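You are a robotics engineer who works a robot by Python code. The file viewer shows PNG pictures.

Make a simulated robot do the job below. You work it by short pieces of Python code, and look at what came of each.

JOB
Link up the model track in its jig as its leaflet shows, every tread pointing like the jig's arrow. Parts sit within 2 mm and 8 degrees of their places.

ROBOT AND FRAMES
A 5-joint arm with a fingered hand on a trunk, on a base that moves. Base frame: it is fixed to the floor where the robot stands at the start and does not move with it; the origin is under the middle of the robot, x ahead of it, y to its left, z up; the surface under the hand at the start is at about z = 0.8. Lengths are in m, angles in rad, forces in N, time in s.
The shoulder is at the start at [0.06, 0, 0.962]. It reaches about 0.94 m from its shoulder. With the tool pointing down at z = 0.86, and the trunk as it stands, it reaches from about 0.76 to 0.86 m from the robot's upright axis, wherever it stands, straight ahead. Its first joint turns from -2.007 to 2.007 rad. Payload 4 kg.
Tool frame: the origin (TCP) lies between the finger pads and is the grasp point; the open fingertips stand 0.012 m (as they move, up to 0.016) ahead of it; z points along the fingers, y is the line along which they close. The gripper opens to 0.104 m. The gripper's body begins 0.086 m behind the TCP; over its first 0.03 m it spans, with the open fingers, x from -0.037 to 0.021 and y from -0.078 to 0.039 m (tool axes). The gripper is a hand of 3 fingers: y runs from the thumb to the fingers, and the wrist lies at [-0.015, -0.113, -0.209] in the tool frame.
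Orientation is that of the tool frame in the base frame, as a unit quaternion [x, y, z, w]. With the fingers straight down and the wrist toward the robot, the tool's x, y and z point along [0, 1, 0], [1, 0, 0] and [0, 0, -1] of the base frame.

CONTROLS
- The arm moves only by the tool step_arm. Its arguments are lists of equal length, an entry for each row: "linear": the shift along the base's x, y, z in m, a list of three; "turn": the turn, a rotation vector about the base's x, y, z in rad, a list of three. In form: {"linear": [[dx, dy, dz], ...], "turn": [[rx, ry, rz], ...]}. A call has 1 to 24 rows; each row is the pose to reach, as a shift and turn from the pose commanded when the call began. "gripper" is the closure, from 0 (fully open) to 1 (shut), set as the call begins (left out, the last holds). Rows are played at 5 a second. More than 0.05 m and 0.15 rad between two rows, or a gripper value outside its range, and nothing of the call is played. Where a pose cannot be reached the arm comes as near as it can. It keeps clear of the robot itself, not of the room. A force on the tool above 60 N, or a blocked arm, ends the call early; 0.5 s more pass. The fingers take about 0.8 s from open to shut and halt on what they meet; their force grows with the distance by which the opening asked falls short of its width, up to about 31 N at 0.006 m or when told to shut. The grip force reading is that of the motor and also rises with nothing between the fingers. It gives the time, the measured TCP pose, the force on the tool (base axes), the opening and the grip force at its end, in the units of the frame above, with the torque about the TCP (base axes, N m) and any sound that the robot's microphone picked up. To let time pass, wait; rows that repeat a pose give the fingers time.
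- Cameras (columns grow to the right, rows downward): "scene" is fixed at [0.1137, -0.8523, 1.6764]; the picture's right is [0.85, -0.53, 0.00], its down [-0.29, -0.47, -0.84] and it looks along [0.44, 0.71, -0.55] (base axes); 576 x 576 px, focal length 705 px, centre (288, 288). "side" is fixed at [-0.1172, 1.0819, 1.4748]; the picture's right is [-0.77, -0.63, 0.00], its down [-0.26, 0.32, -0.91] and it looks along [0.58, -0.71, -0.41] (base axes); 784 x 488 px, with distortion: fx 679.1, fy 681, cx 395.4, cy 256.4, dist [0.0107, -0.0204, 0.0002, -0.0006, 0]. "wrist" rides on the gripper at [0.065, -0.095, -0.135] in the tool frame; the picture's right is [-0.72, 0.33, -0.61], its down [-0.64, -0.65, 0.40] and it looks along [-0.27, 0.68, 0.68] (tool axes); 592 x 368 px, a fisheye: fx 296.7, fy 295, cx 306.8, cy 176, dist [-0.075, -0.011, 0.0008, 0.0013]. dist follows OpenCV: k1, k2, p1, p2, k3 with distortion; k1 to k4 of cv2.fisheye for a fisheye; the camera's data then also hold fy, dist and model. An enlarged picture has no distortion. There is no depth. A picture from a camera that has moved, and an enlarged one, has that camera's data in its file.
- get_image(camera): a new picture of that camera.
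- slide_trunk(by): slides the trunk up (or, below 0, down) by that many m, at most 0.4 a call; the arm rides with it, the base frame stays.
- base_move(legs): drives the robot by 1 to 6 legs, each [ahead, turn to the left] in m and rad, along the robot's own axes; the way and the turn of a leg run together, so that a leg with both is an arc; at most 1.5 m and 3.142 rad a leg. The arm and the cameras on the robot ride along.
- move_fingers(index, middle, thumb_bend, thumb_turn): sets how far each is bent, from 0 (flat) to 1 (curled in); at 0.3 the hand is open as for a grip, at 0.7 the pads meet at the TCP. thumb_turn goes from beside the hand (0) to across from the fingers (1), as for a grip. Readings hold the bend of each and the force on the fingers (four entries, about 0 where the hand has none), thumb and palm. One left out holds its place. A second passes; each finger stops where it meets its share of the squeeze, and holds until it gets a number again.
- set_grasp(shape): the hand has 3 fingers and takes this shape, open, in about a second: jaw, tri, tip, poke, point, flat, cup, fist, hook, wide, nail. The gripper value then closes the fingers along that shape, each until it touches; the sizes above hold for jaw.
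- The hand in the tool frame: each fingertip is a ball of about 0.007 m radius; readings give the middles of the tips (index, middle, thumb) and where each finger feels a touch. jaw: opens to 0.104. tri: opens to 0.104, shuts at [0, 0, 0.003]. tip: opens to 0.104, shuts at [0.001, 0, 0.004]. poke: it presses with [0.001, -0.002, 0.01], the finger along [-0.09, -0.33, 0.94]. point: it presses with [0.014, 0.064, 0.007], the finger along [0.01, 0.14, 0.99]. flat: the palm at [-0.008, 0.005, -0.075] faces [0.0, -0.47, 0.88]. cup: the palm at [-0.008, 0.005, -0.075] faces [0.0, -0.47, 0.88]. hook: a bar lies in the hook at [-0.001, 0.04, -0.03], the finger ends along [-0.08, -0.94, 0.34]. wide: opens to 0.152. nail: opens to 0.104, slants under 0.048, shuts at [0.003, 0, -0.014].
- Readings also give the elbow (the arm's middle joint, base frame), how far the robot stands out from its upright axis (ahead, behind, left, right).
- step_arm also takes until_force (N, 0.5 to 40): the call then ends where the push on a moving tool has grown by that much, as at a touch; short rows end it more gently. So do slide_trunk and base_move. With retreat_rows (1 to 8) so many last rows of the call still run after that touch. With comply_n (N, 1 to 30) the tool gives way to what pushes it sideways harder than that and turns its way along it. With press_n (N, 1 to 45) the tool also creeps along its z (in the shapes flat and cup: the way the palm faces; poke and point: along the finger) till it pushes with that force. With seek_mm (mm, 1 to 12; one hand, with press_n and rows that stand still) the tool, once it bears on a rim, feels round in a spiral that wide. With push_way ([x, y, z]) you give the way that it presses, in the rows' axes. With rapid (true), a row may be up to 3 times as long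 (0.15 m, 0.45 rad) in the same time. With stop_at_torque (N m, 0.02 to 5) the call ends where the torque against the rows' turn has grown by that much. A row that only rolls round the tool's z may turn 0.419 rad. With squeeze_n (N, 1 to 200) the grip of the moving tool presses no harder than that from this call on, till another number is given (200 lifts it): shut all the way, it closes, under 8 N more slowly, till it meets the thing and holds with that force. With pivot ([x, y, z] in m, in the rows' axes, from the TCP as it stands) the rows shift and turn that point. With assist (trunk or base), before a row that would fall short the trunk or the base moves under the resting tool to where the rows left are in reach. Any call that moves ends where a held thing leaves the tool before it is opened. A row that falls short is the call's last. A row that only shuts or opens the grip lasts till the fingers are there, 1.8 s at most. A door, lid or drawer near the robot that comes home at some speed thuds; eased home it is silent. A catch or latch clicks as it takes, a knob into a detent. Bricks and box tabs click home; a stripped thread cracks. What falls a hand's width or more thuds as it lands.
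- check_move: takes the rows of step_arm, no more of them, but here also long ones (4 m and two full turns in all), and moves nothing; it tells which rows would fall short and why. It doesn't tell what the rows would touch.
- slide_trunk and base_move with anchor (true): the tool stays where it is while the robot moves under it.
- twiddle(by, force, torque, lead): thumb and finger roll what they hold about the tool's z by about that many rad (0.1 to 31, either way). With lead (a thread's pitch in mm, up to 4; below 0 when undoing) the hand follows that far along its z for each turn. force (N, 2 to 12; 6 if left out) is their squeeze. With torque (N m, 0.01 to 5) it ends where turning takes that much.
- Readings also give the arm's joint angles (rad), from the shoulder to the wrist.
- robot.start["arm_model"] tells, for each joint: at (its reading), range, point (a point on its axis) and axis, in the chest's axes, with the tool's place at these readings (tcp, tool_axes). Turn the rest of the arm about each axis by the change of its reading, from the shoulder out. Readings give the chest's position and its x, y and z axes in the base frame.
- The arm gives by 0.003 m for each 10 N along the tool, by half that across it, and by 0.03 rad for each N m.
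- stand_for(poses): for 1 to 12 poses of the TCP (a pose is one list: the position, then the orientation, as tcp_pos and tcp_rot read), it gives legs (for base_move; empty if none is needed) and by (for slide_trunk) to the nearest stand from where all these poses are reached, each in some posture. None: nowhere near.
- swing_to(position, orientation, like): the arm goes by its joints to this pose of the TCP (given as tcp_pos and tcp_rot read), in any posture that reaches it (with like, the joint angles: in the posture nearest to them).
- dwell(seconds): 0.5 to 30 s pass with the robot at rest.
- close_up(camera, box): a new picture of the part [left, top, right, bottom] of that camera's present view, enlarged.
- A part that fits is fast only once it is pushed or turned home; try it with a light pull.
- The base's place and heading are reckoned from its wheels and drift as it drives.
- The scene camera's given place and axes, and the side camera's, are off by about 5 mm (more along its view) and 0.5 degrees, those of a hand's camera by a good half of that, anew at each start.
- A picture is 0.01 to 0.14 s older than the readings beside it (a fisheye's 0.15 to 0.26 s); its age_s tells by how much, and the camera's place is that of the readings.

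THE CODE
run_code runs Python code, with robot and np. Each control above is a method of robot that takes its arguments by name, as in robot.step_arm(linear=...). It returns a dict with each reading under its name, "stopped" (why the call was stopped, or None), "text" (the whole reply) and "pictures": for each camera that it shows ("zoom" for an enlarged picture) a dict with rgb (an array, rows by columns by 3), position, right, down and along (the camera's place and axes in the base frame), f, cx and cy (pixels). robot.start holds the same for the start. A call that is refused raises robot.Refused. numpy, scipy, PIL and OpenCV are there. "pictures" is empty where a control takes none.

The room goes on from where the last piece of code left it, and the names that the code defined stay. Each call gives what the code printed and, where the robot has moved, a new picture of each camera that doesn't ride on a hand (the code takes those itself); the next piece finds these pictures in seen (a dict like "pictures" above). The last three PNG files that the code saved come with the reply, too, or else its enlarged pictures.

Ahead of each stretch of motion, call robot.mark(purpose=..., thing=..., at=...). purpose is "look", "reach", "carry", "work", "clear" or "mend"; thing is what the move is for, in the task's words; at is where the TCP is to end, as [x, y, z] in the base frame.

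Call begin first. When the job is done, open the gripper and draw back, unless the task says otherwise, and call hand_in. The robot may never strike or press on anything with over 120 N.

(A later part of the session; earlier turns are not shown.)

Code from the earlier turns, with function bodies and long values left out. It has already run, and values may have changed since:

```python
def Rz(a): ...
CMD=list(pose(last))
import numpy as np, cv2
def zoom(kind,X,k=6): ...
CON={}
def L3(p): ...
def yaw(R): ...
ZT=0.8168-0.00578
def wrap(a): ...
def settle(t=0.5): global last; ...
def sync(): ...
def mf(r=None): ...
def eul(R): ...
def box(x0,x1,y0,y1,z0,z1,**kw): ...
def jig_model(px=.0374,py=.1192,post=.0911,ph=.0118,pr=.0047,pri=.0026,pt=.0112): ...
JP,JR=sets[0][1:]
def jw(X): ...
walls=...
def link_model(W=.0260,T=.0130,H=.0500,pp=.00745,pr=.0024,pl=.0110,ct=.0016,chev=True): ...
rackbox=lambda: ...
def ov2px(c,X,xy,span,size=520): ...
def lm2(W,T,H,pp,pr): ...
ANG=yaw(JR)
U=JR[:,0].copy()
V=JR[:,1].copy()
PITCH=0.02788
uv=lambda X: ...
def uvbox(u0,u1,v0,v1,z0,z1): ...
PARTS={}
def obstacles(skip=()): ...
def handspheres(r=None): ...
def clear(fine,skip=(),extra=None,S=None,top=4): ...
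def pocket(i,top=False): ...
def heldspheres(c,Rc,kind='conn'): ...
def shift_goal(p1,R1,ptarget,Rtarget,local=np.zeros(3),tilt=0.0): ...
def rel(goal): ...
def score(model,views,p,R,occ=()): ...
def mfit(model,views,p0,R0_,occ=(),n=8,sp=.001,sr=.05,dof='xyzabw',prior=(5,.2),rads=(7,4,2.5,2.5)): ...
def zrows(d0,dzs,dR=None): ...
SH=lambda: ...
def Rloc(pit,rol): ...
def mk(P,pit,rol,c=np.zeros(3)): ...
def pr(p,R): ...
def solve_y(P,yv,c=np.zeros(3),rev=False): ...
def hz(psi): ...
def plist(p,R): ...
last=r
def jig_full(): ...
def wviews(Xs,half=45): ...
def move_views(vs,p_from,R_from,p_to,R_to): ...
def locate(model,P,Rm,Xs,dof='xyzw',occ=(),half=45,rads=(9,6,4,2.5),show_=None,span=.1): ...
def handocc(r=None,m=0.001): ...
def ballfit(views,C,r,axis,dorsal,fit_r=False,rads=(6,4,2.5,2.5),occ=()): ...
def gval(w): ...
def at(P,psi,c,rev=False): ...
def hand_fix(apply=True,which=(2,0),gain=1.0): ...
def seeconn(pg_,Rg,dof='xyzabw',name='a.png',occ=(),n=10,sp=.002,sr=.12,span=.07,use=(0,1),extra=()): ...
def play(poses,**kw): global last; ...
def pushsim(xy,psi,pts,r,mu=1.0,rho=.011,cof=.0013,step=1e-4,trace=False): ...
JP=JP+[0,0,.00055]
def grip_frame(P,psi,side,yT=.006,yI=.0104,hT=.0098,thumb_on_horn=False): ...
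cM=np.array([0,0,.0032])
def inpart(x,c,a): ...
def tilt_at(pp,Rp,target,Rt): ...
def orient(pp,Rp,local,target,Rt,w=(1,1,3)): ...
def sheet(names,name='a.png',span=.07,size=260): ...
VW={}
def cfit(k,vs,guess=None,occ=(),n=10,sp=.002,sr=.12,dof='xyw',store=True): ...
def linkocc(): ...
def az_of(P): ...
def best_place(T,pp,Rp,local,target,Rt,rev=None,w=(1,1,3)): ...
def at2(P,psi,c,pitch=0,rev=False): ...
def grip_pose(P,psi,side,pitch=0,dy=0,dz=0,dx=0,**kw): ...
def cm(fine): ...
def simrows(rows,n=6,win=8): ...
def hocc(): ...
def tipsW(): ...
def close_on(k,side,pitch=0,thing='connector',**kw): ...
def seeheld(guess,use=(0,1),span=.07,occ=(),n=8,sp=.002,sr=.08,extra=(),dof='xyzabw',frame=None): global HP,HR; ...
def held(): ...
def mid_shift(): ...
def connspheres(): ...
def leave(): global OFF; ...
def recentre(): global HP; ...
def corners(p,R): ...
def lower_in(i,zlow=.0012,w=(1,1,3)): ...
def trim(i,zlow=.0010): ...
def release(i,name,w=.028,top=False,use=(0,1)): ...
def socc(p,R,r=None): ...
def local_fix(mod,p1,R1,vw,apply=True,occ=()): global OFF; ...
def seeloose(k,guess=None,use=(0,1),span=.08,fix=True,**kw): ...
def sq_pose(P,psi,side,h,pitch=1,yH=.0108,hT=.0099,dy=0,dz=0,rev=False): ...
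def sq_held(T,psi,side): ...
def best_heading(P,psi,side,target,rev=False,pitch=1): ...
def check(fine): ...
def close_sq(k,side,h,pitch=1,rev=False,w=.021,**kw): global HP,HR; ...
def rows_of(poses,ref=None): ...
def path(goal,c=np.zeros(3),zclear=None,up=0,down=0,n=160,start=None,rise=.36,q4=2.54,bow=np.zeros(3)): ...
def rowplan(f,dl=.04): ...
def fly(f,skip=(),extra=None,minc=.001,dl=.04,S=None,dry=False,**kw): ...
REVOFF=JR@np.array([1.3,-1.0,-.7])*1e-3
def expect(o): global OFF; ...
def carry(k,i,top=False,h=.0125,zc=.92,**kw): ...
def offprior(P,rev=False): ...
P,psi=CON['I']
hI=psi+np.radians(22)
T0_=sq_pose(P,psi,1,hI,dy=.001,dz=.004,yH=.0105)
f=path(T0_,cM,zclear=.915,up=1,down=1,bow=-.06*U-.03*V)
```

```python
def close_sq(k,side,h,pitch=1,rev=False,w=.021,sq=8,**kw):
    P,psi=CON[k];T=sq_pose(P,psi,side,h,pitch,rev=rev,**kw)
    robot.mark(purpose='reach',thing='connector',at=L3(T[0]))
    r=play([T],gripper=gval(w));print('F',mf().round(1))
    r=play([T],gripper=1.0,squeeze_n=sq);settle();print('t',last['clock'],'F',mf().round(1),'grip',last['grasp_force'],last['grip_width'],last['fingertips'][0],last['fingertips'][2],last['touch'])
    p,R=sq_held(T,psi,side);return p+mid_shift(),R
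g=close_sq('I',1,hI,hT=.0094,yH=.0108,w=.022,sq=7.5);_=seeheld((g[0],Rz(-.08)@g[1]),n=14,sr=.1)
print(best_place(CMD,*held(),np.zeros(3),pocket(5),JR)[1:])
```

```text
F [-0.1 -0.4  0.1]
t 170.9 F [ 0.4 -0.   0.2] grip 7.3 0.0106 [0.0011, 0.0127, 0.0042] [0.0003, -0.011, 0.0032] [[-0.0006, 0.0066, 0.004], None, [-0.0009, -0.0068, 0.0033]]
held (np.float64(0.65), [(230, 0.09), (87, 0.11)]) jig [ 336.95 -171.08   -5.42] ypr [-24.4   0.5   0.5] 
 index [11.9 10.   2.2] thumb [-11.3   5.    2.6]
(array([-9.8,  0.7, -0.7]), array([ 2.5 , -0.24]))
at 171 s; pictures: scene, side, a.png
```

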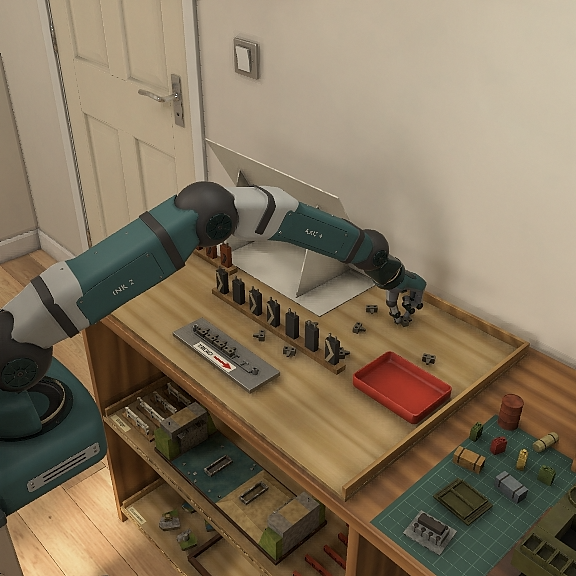

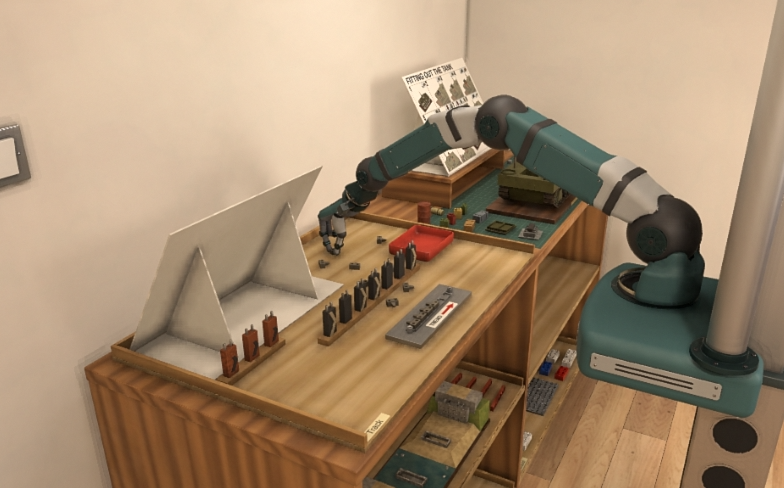

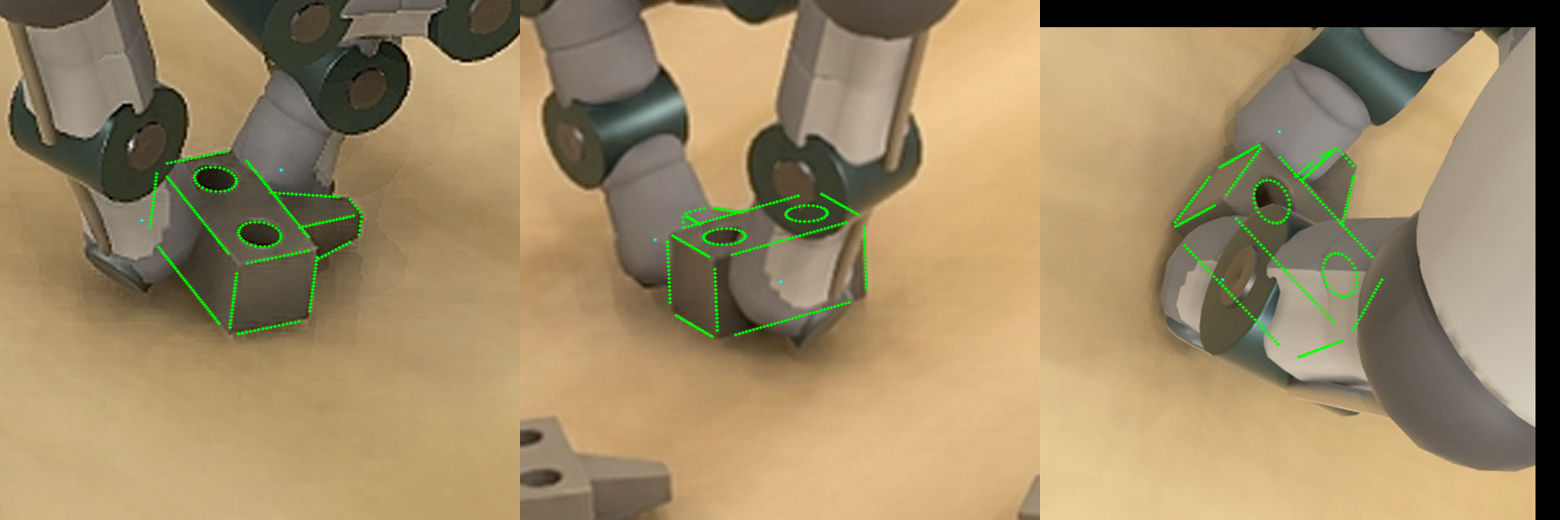

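```python
f=carry('I',6,h=.011,zc=.925,bow=-.02*V);fly(f,extra=connspheres())
print(last['grasp_force'],last['fingertips'],last['joint angles'])
_=seeheld(held(),extra=[(walls,JP,JR)],n=12)
```

```text
rest error [-12.2   1.8  -0.9] [ 2.52 -0.31]
reach 0.633 q4max 2.491 q2min 0.06 roll -0.31 0.05 jump 0.02
clearance mm [('postR', np.float64(4.2), 92), ('plate', np.float64(8.9), 92), ('A', np.float64(26.4), 92), ('board', np.float64(30.0), 20), ('link6pins', np.float64(32.1), 54)]
14 rows  every row is in reach
t 174.7 F [-0.1  0.  -0.3] err [ 1.5 -0.5 -1.4]
7.2 [[0.0011, 0.0127, 0.0042], [-0.0081, -0.0022, -0.0584], [-0.0003, -0.0115, 0.0022]] [0.093, 0.276, 0.0, 2.489, 0.0, -0.25, -0.312]
held (np.float64(0.71), [(233, 0.09), (136, 0.08)]) jig [ -0.1  -70.55  16.53] ypr [ -2.7   2.6 -12.4] 
 index [11.5 11.1  2.9] thumb [-11.9   4.7   3.8]
at 175 s; pictures: scene, side, a.png
```

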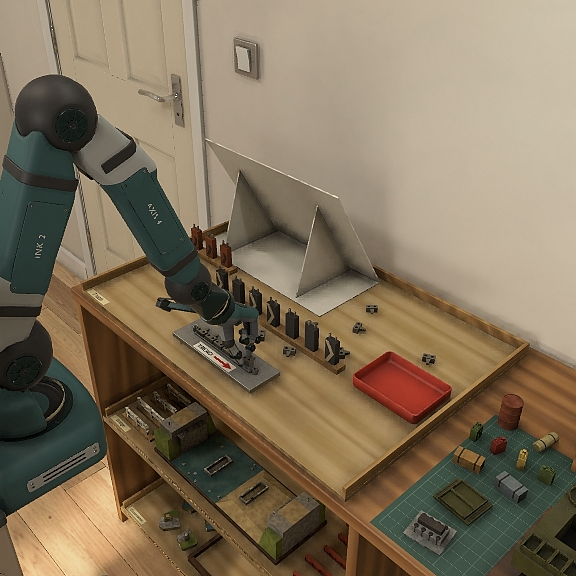

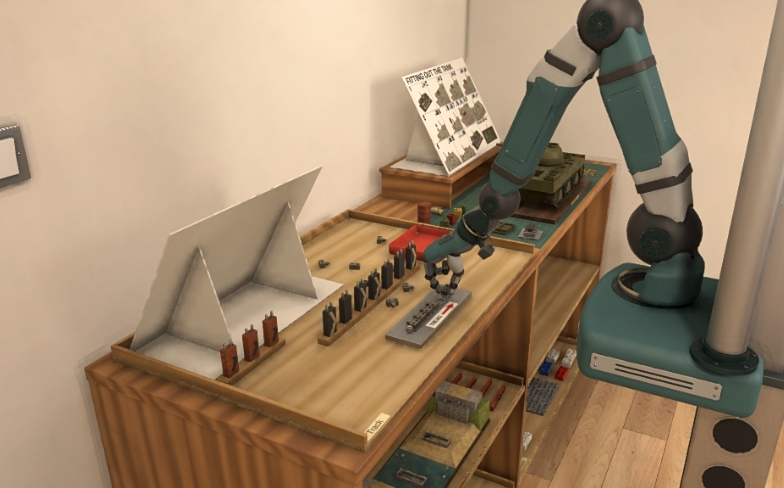

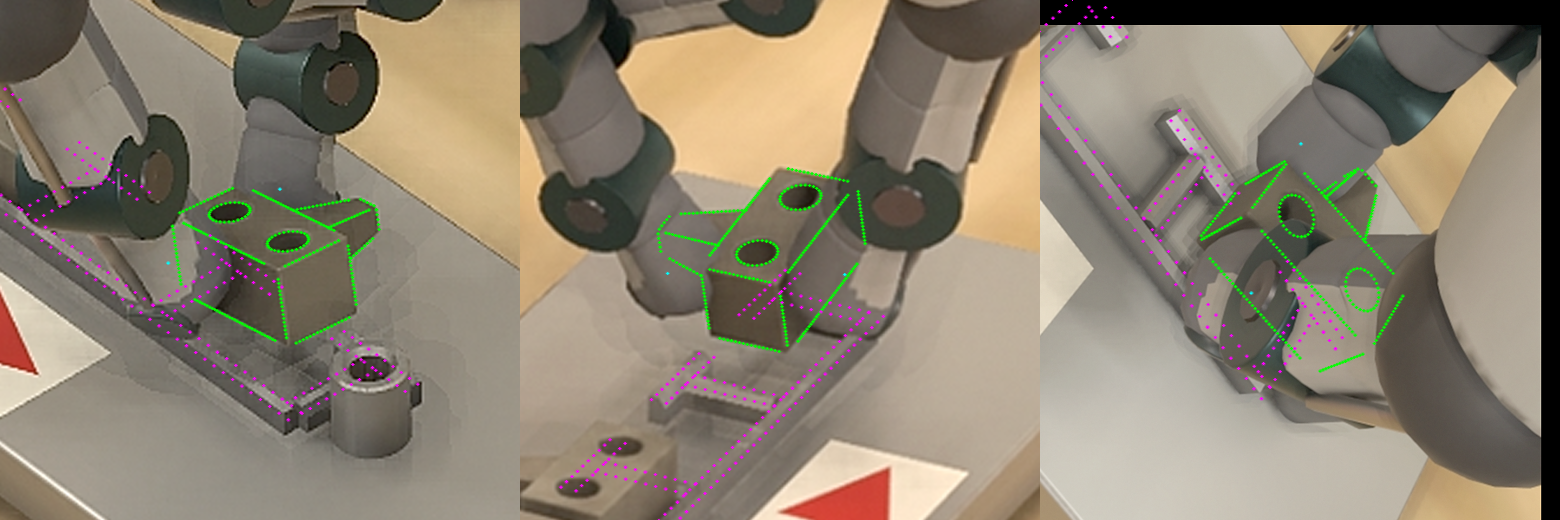

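```python
lower_in(6,zlow=.0011,w=(1,1,2.4))
p_,R_=seeheld(held(),sp=.0005,sr=.02,n=4);print(corners(p_,R_),'pocket Y',round(-2.5*PITCH*1000-11.75,2),round(-2.5*PITCH*1000+11.75,2))
```

```text
rest error [-12.9   1.8  -1.5] [ 2.5  -0.33] [ 0.08  0.29  0.    2.5   0.   -0.3  -0.33]
F [ 0.5 -1.3  4.6] 7.2 [0.001, 0.0114, 0.0023] [-0.0003, -0.0115, 0.0022]
held (np.float64(0.71), [(251, 0.08), (144, 0.12)]) jig [  1.96 -67.27  10.59] ypr [-0.7 -0.1 -4.1] 
 index [ 8.4 10.3  1.4] thumb [-13.8   4.6   2. ]
[[-4.08, -79.33, 5.7], [-3.78, -55.89, 4.0], [7.72, -79.48, 5.71], [8.01, -56.04, 4.02]] pocket Y -81.45 -57.95
at 176 s; pictures: scene, side, a.png
```

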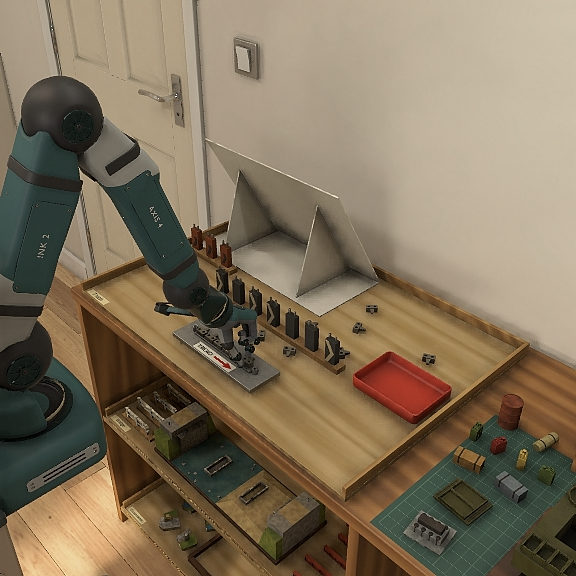

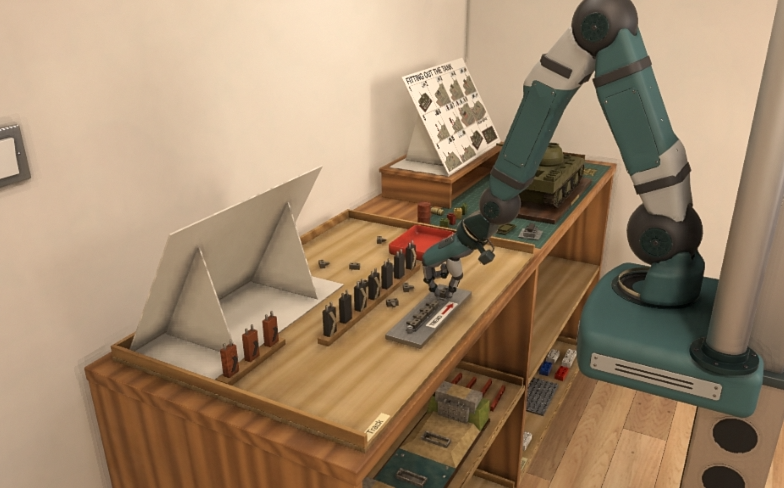

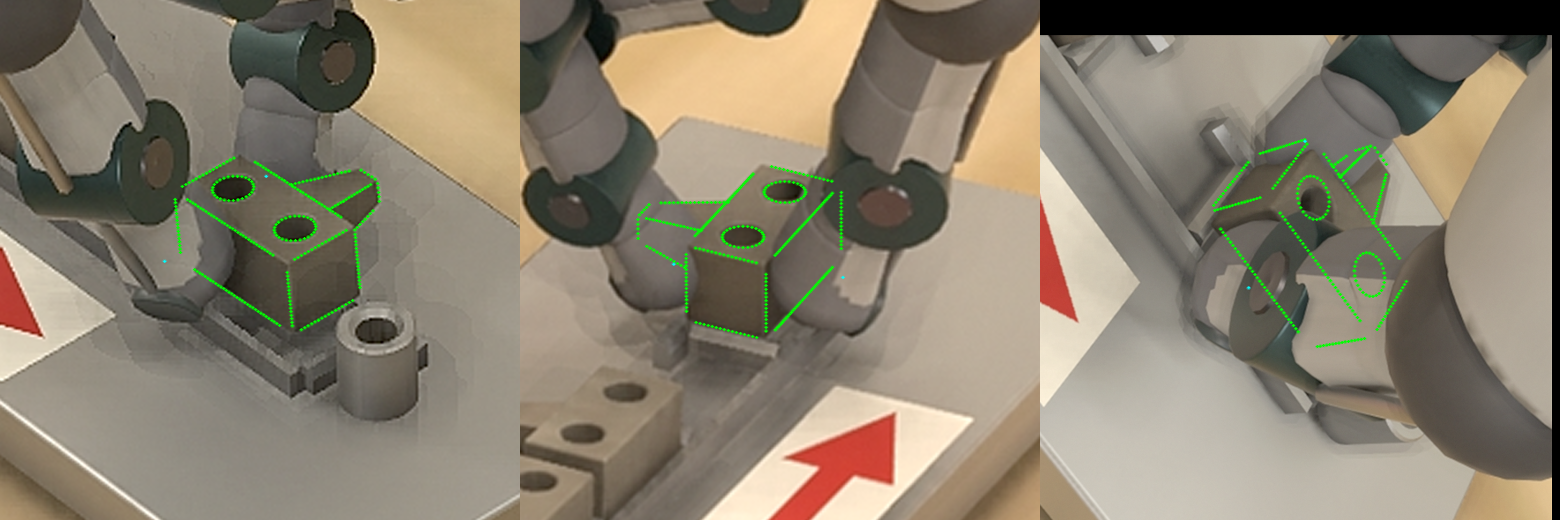

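```python
g=(CMD[0]+JR@np.array([-.001,-.002,.003]),CMD[1])
robot.mark(purpose='mend',thing='connector',at=L3(g[0]))
r=play([(CMD[0]+JR@np.array([0,-.0003,.003]),CMD[1]),g]);settle();print(mf(),last['grasp_force'],last['fingertips'])
p_,R_=seeheld((p_+JR@[-.002,-.002,.0007],R_),sp=.001,sr=.03,n=8);print(corners(p_,R_),'pocket Y',round(-2.5*PITCH*1000-11.75,2),round(-2.5*PITCH*1000+11.75,2))
```

```text
[ 0.    0.22 -0.16] 7.8 [[0.0008, 0.0114, 0.0035], [-0.0081, -0.0022, -0.0584], [-0.0003, -0.0115, 0.0022]]
held (np.float64(0.71), [(232, 0.08), (148, 0.09)]) jig [  0.11 -68.49  11.78] ypr [ -0.3   0.9 -11.9] 
 index [9.4 8.6 3.4] thumb [-12.9   3.3   4.1]
[[-5.89, -81.15, 8.67], [-5.86, -58.15, 3.82], [5.91, -81.21, 8.49], [5.94, -58.21, 3.64]] pocket Y -81.45 -57.95
at 177 s; pictures: scene, side, a.png
```

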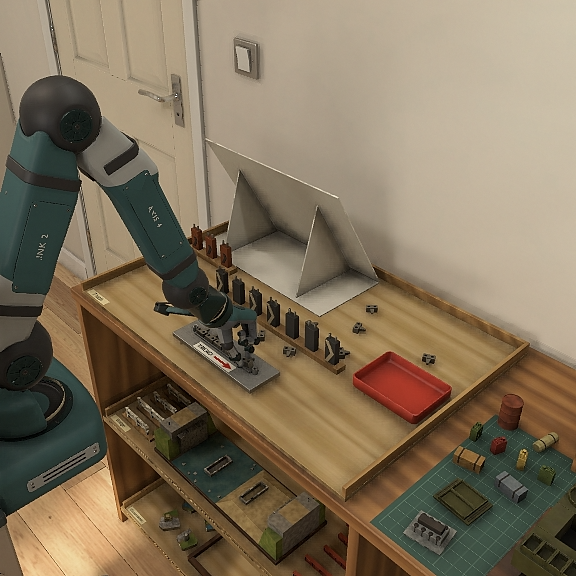

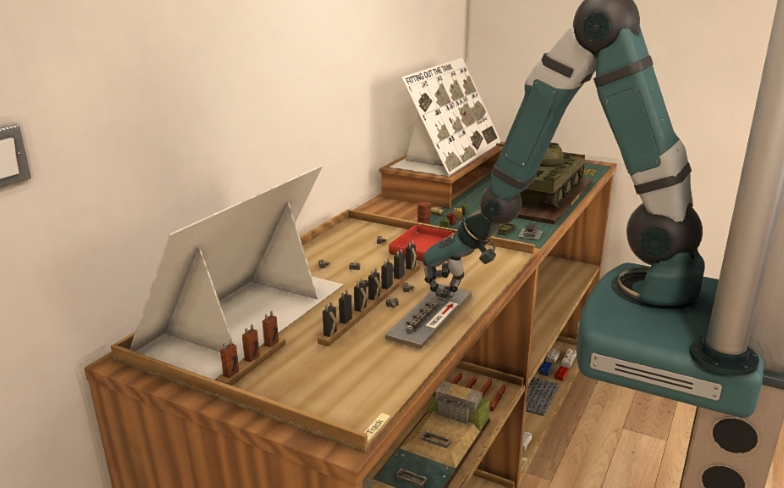

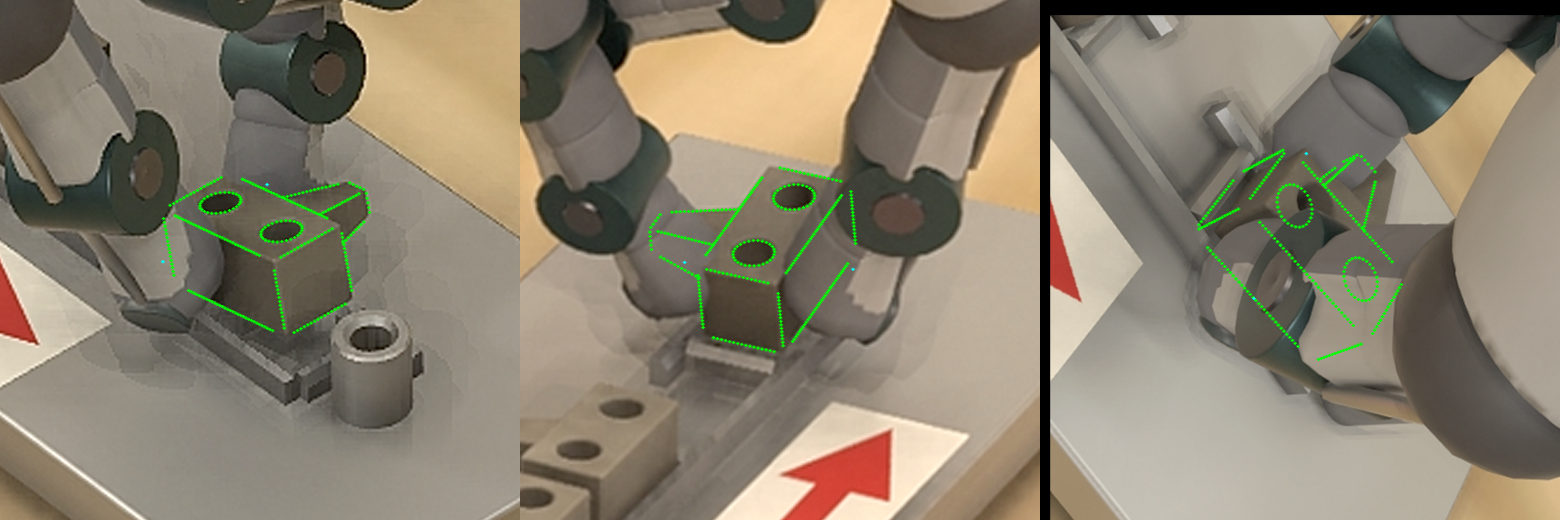

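```python
g=(CMD[0]+JR@np.array([0,0,-.0023]),CMD[1])
robot.mark(purpose='carry',thing='connector',at=L3(g[0]))
r=play([g]);settle();print(mf(),last['grasp_force'],last['fingertips'])
p_,R_=seeheld(held(),sp=.0005,sr=.02,n=4);c_=np.array(corners(p_,R_));print(c_.tolist())
if mf()[2]<2.5 and abs(c_[:,0]).max()<6.8 and c_[:,1].max()<-57.4 and c_[:,1].min()>-82: release(6,'I')
```

```text
[ 0.02 -0.13 -0.32] 7.5 [[0.0008, 0.0114, 0.0035], [-0.0081, -0.0022, -0.0584], [-0.0003, -0.0115, 0.0022]]
held (np.float64(0.66), [(221, 0.06), (136, 0.08)]) jig [  0.14 -68.35   9.71] ypr [  0.    0.9 -11.9] 
 index [9.4 8.5 3.1] thumb [-12.9   3.3   3.8]
[[-5.8, -81.04, 6.59], [-5.89, -58.03, 1.76], [6.0, -81.03, 6.4], [5.9, -58.03, 1.58]]
F [-0.4 -0.2  0.4] [0.0, 0.0204, 0.0036] [0.0005, -0.0223, 0.0032]
conn (np.float64(0.72), [(290, 0.09), (272, 0.08)]) [  0.27 -69.69   5.88] [ 0. -0. -0.]
off [0.27 0.01 0.13]
at 180 s; pictures: scene, side, a.png
```

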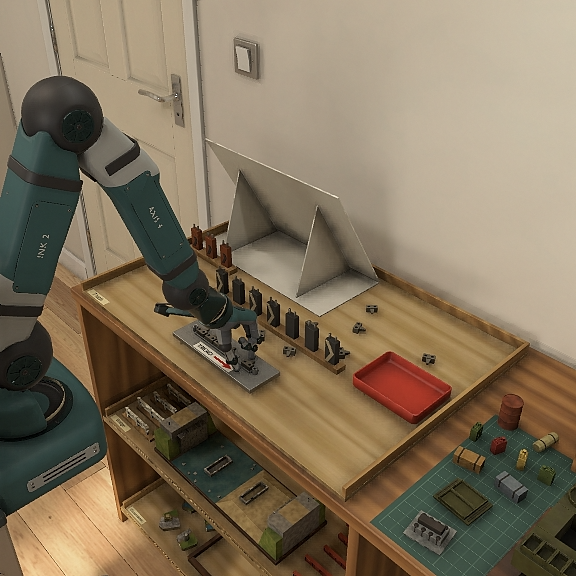

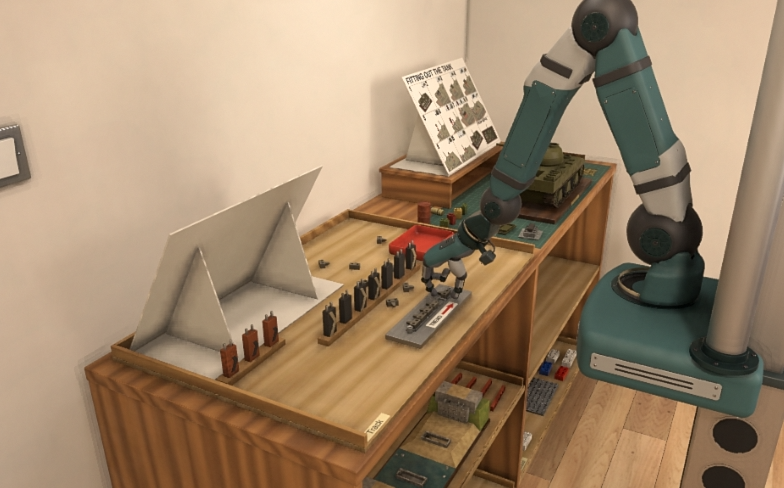

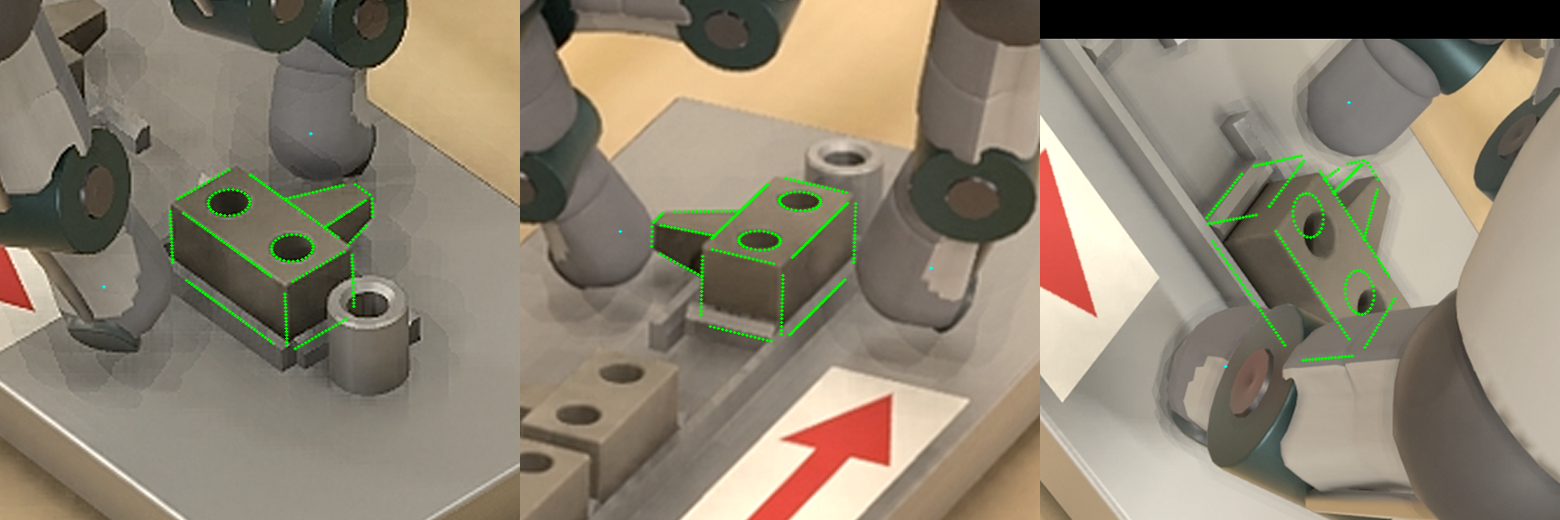

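```python
def plan_push(P,psi,side,want,r,Xb=.0158,mu=.05,rho=.0135,start=None):
    """ball path that keeps to one spot on the horn's side till want(P,psi) is zero; side is the side the ball is on"""
    xy=np.array(P[:2]);R2=lambda a:Rz(a)[:2,:2];hw=lambda X:.00444-(X-.0059)*.2092
    Yb=side*(hw(Xb)+r*1.0216);pts=[] if start is None else [np.array(start[:2])];pts.append(xy+R2(psi)@[Xb,Yb+side*.0015]);pts.append(xy+R2(psi)@[Xb,Yb])
    for k in range(400):
        if side*want(np.r_[xy,P[2]],psi)>=0: break
        nx=xy+R2(psi)@[Xb,Yb-side*.0004];xy,psi=pushsim(xy,psi,[pts[-1],nx],r,mu,rho);pts.append(nx)
    return pts,np.r_[xy,P[2]],psi
def thin(pts,d):
    pts=np.array(pts);s=np.r_[0,np.cumsum(np.linalg.norm(np.diff(pts,axis=0),axis=1))];t=np.linspace(0,s[-1],int(np.ceil(s[-1]/d))+1)[1:]
    return np.c_[np.interp(t,s,pts[:,0]),np.interp(t,s,pts[:,1])]
def want_rel(deg): return lambda P,psi: wrap(az_of(P)+np.radians(deg)-psi)
P,psi=CON['G'];pts,P2,psi2=plan_push(P,psi,-1,want_rel(3),.007)
print(len(pts),'length',np.linalg.norm(np.diff(pts,axis=0),axis=1).sum().round(4),'end',round(P2@U,4),round(P2@V,4),np.degrees(psi2-ANG).round(1))
pp=[pts[0]]+list(thin(pts,.005))
for mu,rho in ((.05,.0135),(0,.011),(.3,.0135),(.3,.010),(1,.0135),(1,.009),(.05,.016)):
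    xy,a=pushsim(P,psi,pp,.007,mu,rho);print(mu,rho,'rel',np.degrees(a-az_of(np.r_[xy,0])).round(1),'ball in part',(Rz(a)[:2,:2].T@(pp[-1]-xy)*1000).round(1))
print(best_heading(P2,psi2,-1,pocket(5)))
```

```text
81 length 0.0357 end 0.8498 -0.1037 -3.3
0.05 0.0135 rel 3.1 ball in part [15.7 -9.5]
0 0.011 rel 13.1 ball in part [17.3 -9.2]
0.3 0.0135 rel 1.8 ball in part [ 12.9 -10.1]
0.3 0.01 rel 21.6 ball in part [14.3 -9.8]
1 0.0135 rel -2.0 ball in part [ 12.9 -10.1]
1 0.009 rel 21.9 ball in part [ 12.9 -10.1]
0.05 0.016 rel -7.0 ball in part [14.8 -9.7]
heading rel 3 turn needed -0.2 rest [ 0.2 -0.   0. ] [ 2.48 -0.1 ]
0.13283878293163978
at 180 s; pictures: none, as the robot has not moved
```

```python
def tip_pose(xy,z,h,which,pitch=0,rev=False,w=.028):
    c=np.array([0,(w/2+.0073)*(1 if which==0 else -1),.0038 if which==0 else .003]);return at2(np.r_[xy[:2],z],h,c,pitch,rev),c
def pre_push(k,side,h,which,rev=False,zc=.925,pitch=0,**kw):
    P,psi=CON[k];X=P+Rz(psi)@[.0175,side*.0145,0];T,c=tip_pose(X,ZT+.0135,h,which,pitch,rev);expect(offprior(P,rev))
    robot.mark(purpose='reach',thing='connector',at=L3(T[0]));return path(T,cM,zclear=zc,up=1,down=1,**kw)
hG=az_of(P2)+np.radians(-3)
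f=pre_push('G',-1,hG,0);fly(f,skip=['I'])
_=seeloose('G',n=4,sp=.001,sr=.05)
```

```text
reach 0.519 q4max 2.509 q2min 0.05 roll -0.33 -0.03 jump 0.02
clearance mm [('plate', np.float64(4.4), 0), ('G', np.float64(5.0), 74), ('Ghorn', np.float64(6.0), 74), ('E', np.float64(18.8), 74), ('postR', np.float64(22.0), 0)]
11 rows  every row is in reach
t 183.6 F [-0.1 -0.   0.2] err [ 1.1 -0.1 -1.3]
G (np.float64(0.75), [(124, 0.13), (267, 0.1)]) u,v,z 0.8432 -0.1167 0.8168 horn-U -69.2 rel -61.4 moved [-0.  0.  0.]
 wrist (np.float64(0.82), [(288, 0.07)]) lateral [-0.09  0.57 -0.33] depth -4.53
 tip 2 off [-0.14  0.21  1.5 ] ([22, 23], 0.06)
 tip 0 off [1.17 0.74 0.15] ([33, 34], 0.06)
 hand off [-0.28  0.74  0.45]
 index [ 16.3 -15.3   8.4] thumb [ -5.8 -51.8   8.8]
at 184 s; pictures: scene, side, a.png
```

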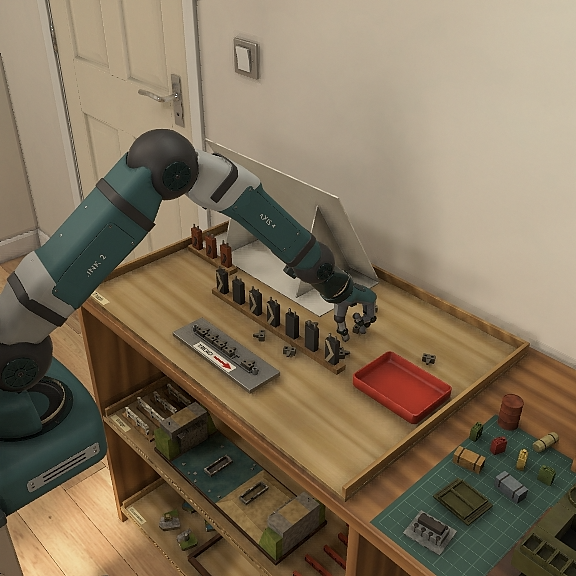

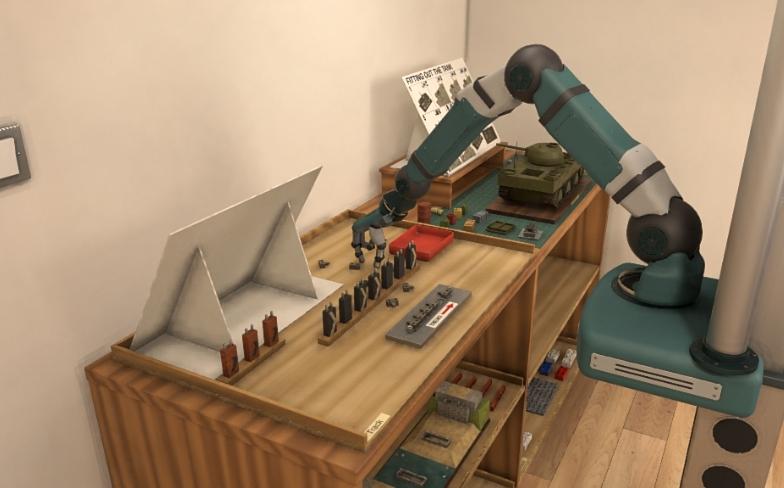

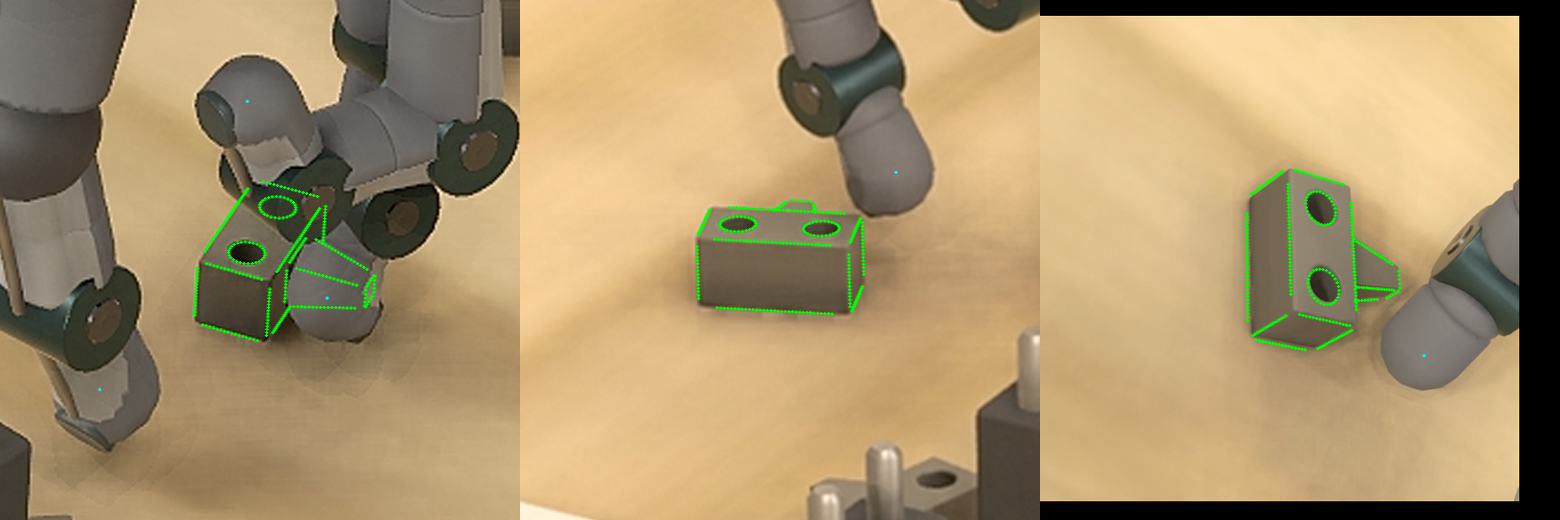

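```python
PUSH=dict(mu=.05,rho=.0135);PLOG=[]
def push(k,side,want,h,which,rev=False,z=.0096,pitch=0,step=.004,**kw):
    P,psi=CON[k];r=.007 if which==0 else .0078;c=np.array(last['fingertips'][which]);t0=CMD[0]+CMD[1]@c
    pts,P2,psi2=plan_push(P,psi,side,want,r,Xb=.0158+(r-.007),**PUSH)
    near=np.linalg.norm(t0[:2]-pts[1])<.0025
    pp=list(thin([t0[:2]]+pts[(1 if near else 0):],step));rows=[at2(np.r_[x,ZT+z+(.001 if j==0 and t0[2]>ZT+z+.002 else 0)],h,c,pitch,rev) for j,x in enumerate(pp)]
    clear(simrows(rows),skip=[k]);robot.mark(purpose='work',thing='connector',at=L3(rows[-1][0]))
    play(rows);settle();print('F',mf().round(1),'planned turn',np.degrees(psi2-psi).round(1))
    p1,R1=seeloose(k,guess=(P2,psi2),n=14,sp=.0015,sr=.15,**kw);PLOG.append((P,psi,[t0[:2]]+pp,r,p1,yaw(R1),tipsW()[which]));print('turned',np.degrees(wrap(yaw(R1)-psi)).round(1))
push('G',-1,want_rel(-10),hG,0)
```

```text
clearance mm [('E', np.float64(19.2), 0), ('Ehorn', np.float64(26.7), 0), ('link6', np.float64(31.5), 0), ('Hhorn', np.float64(31.8), 62)]
F [-0.3  0.   0.7] planned turn 52.6
G (np.float64(0.77), [(251, 0.07), (280, 0.11)]) u,v,z 0.8522 -0.105 0.8168 horn-U -26.7 rel -20.0 moved [ 6.5 13.2  0. ]
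 wrist (np.float64(0.81), [(254, 0.05)]) lateral [ 0.55 -1.24  0.94] depth -0.69
 tip 2 off [ 0.61 -0.56  0.42] ([18, 21], 0.1)
 tip 0 off [ 1.76 -0.9  -1.18] ([34, 16], 0.11)
 hand off [ 1.05 -1.33  0.05]
 index [ 17.3 -10.    3.9] thumb [-23.7 -22.1   4.3]
turned 42.4
at 186 s; pictures: scene, side, a.png
```

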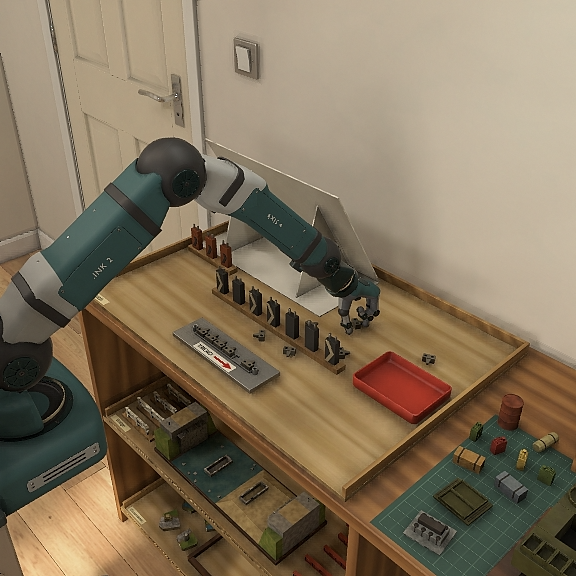

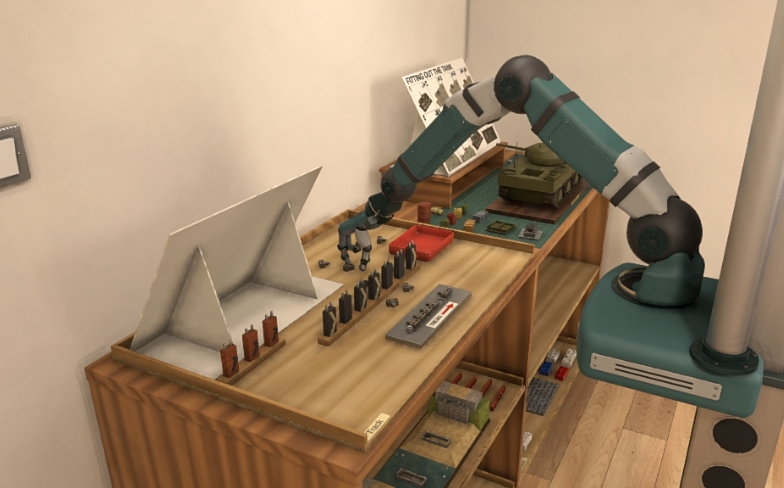

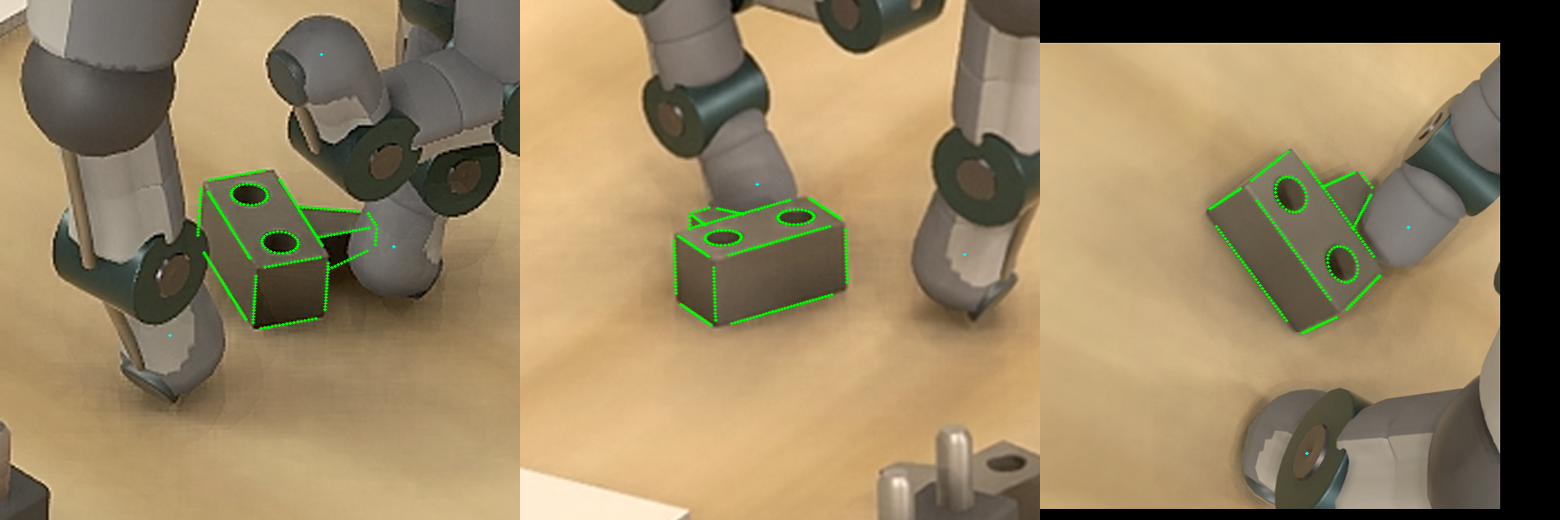

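```python
P0_,a0_,pp,r_,p1_,a1_,tf=PLOG[-1];pp=[np.array(x) for x in pp];pp=[x+(tf[:2]-pp[-1])*min(1,j/3) for j,x in enumerate(pp)]
best=sorted((np.linalg.norm(o[0]-p1_[:2])*1000+abs(o[1]-a1_)*15,mu,rho) for mu in (0,.1,.2,.4,.8) for rho in (.012,.013,.014,.015,.016,.017) for o in [pushsim(P0_,a0_,pp,r_,mu,rho)]);print(np.round(best[:4],4))
PUSH.update(mu=best[0][1],rho=best[0][2])
push('G',-1,want_rel(3),hG,0)
```

```text
[[1.2161 0.     0.017 ]
 [1.2735 0.1    0.017 ]
 [2.5299 0.1    0.016 ]
 [2.5579 0.2    0.017 ]]
clearance mm [('Hhorn', np.float64(23.2), 38), ('H', np.float64(28.0), 38), ('Fhorn', np.float64(44.8), 38), ('E', np.float64(45.9), 0)]
F [-0.4  0.4  0.7] planned turn 24.4
G (np.float64(0.77), [(229, 0.08), (287, 0.09)]) u,v,z 0.8531 -0.0952 0.8168 horn-U -2.1 rel 3.7 moved [-1.   9.8  0. ]
 wrist (np.float64(0.77), [(286, 0.05)]) lateral [-0.05  0.6  -0.32] depth -4.01
 tip 2 off [-0.88 -0.39 -0.36] ([15, 21], 0.04)
 tip 0 off [-0.67  0.21 -0.81] ([26, 13], 0.1)
 hand off [-0.35  0.48 -0.22]
 index [15.5 -9.7  2.9] thumb [-27.5  -3.5   4. ]
turned 24.6
at 188 s; pictures: scene, side, a.png
```

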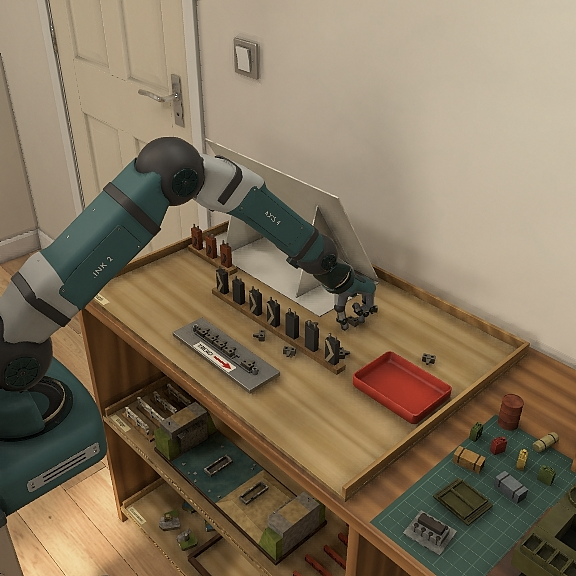

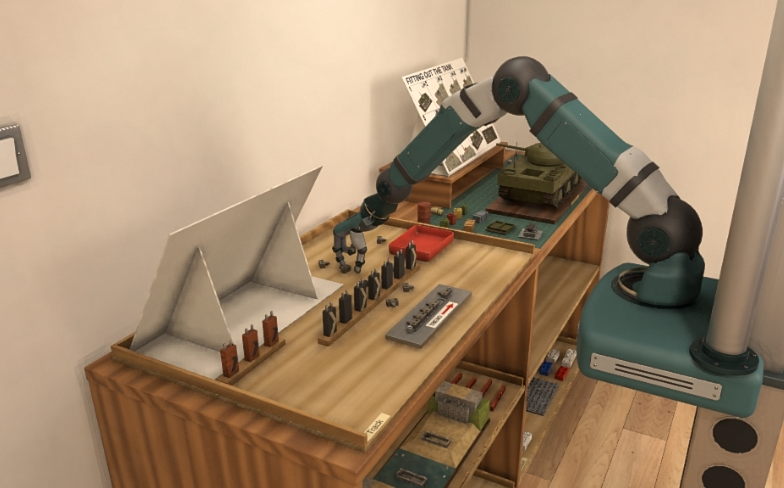

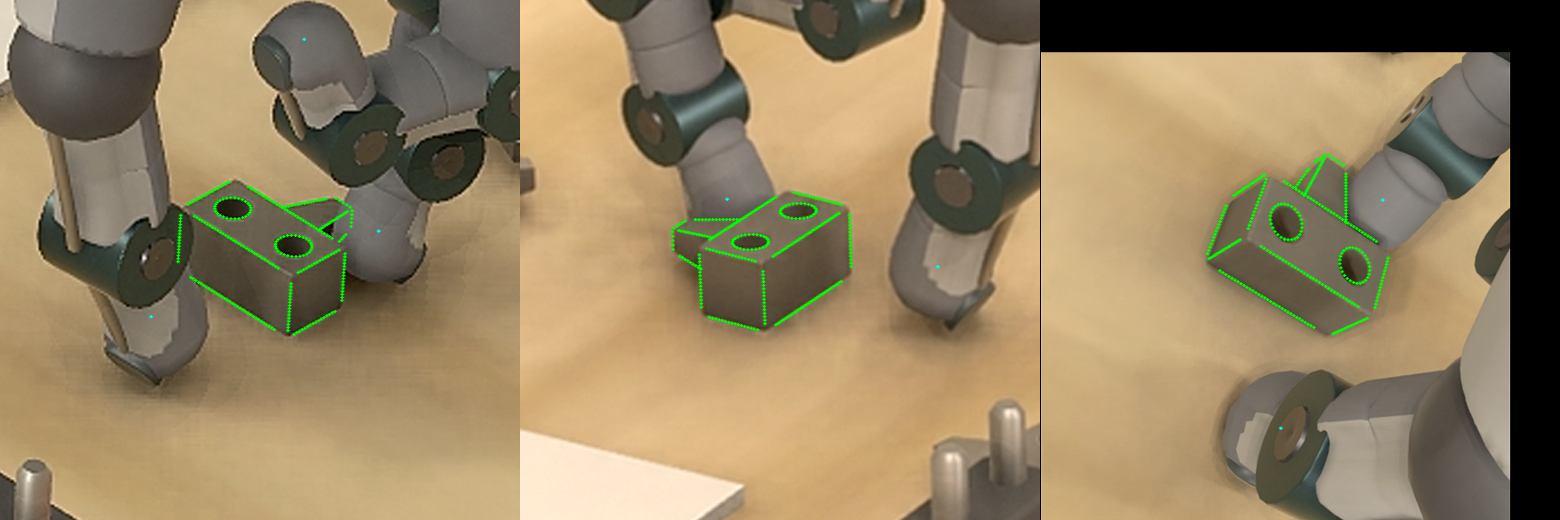

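```python
def close_sq(k,side,h,pitch=1,rev=False,w=.021,sq=8,**kw):
    P,psi=CON[k];T=sq_pose(P,psi,side,h,pitch,rev=rev,**kw)
    robot.mark(purpose='reach',thing='connector',at=L3(T[0]))
    r=play([T],**({} if w is None else dict(gripper=gval(w))));print('F',mf().round(1))
    r=play([T],gripper=1.0,squeeze_n=sq);settle();print('t',last['clock'],'F',mf().round(1),'grip',last['grasp_force'],last['grip_width'],last['fingertips'][0],last['fingertips'][2],last['touch'])
    return P+mid_shift()*.6,Rz(psi)
hG=CON['G'][1]-np.radians(6)
g=close_sq('G',-1,hG,hT=.0097,yH=.0106,w=None);_=seeheld(g,n=12,sr=.08)
print(best_place(CMD,*held(),np.zeros(3),pocket(5),JR)[1:])
```

```text
F [-0.2  0.   0.4]
t 190.6 F [0.2 0.3 0.1] grip 7.6 0.0075 [0.001, 0.0067, 0.0044] [-0.0001, -0.0138, 0.0024] [[0.0008, 0.0034, 0.0041], None, [0.0003, -0.0069, 0.0033]]
held (np.float64(0.67), [(60, 0.12), (247, 0.09)]) jig [258.48 -97.96  -6.03] ypr [-3.6  1.  -0.1] 
 index [ 8.8 -9.4  2.9] thumb [-11.8  -8.9   4.2]
(array([-0.7,  0.1, -0.1]), array([ 2.46, -0.01]))
at 191 s; pictures: scene, side, a.png
```

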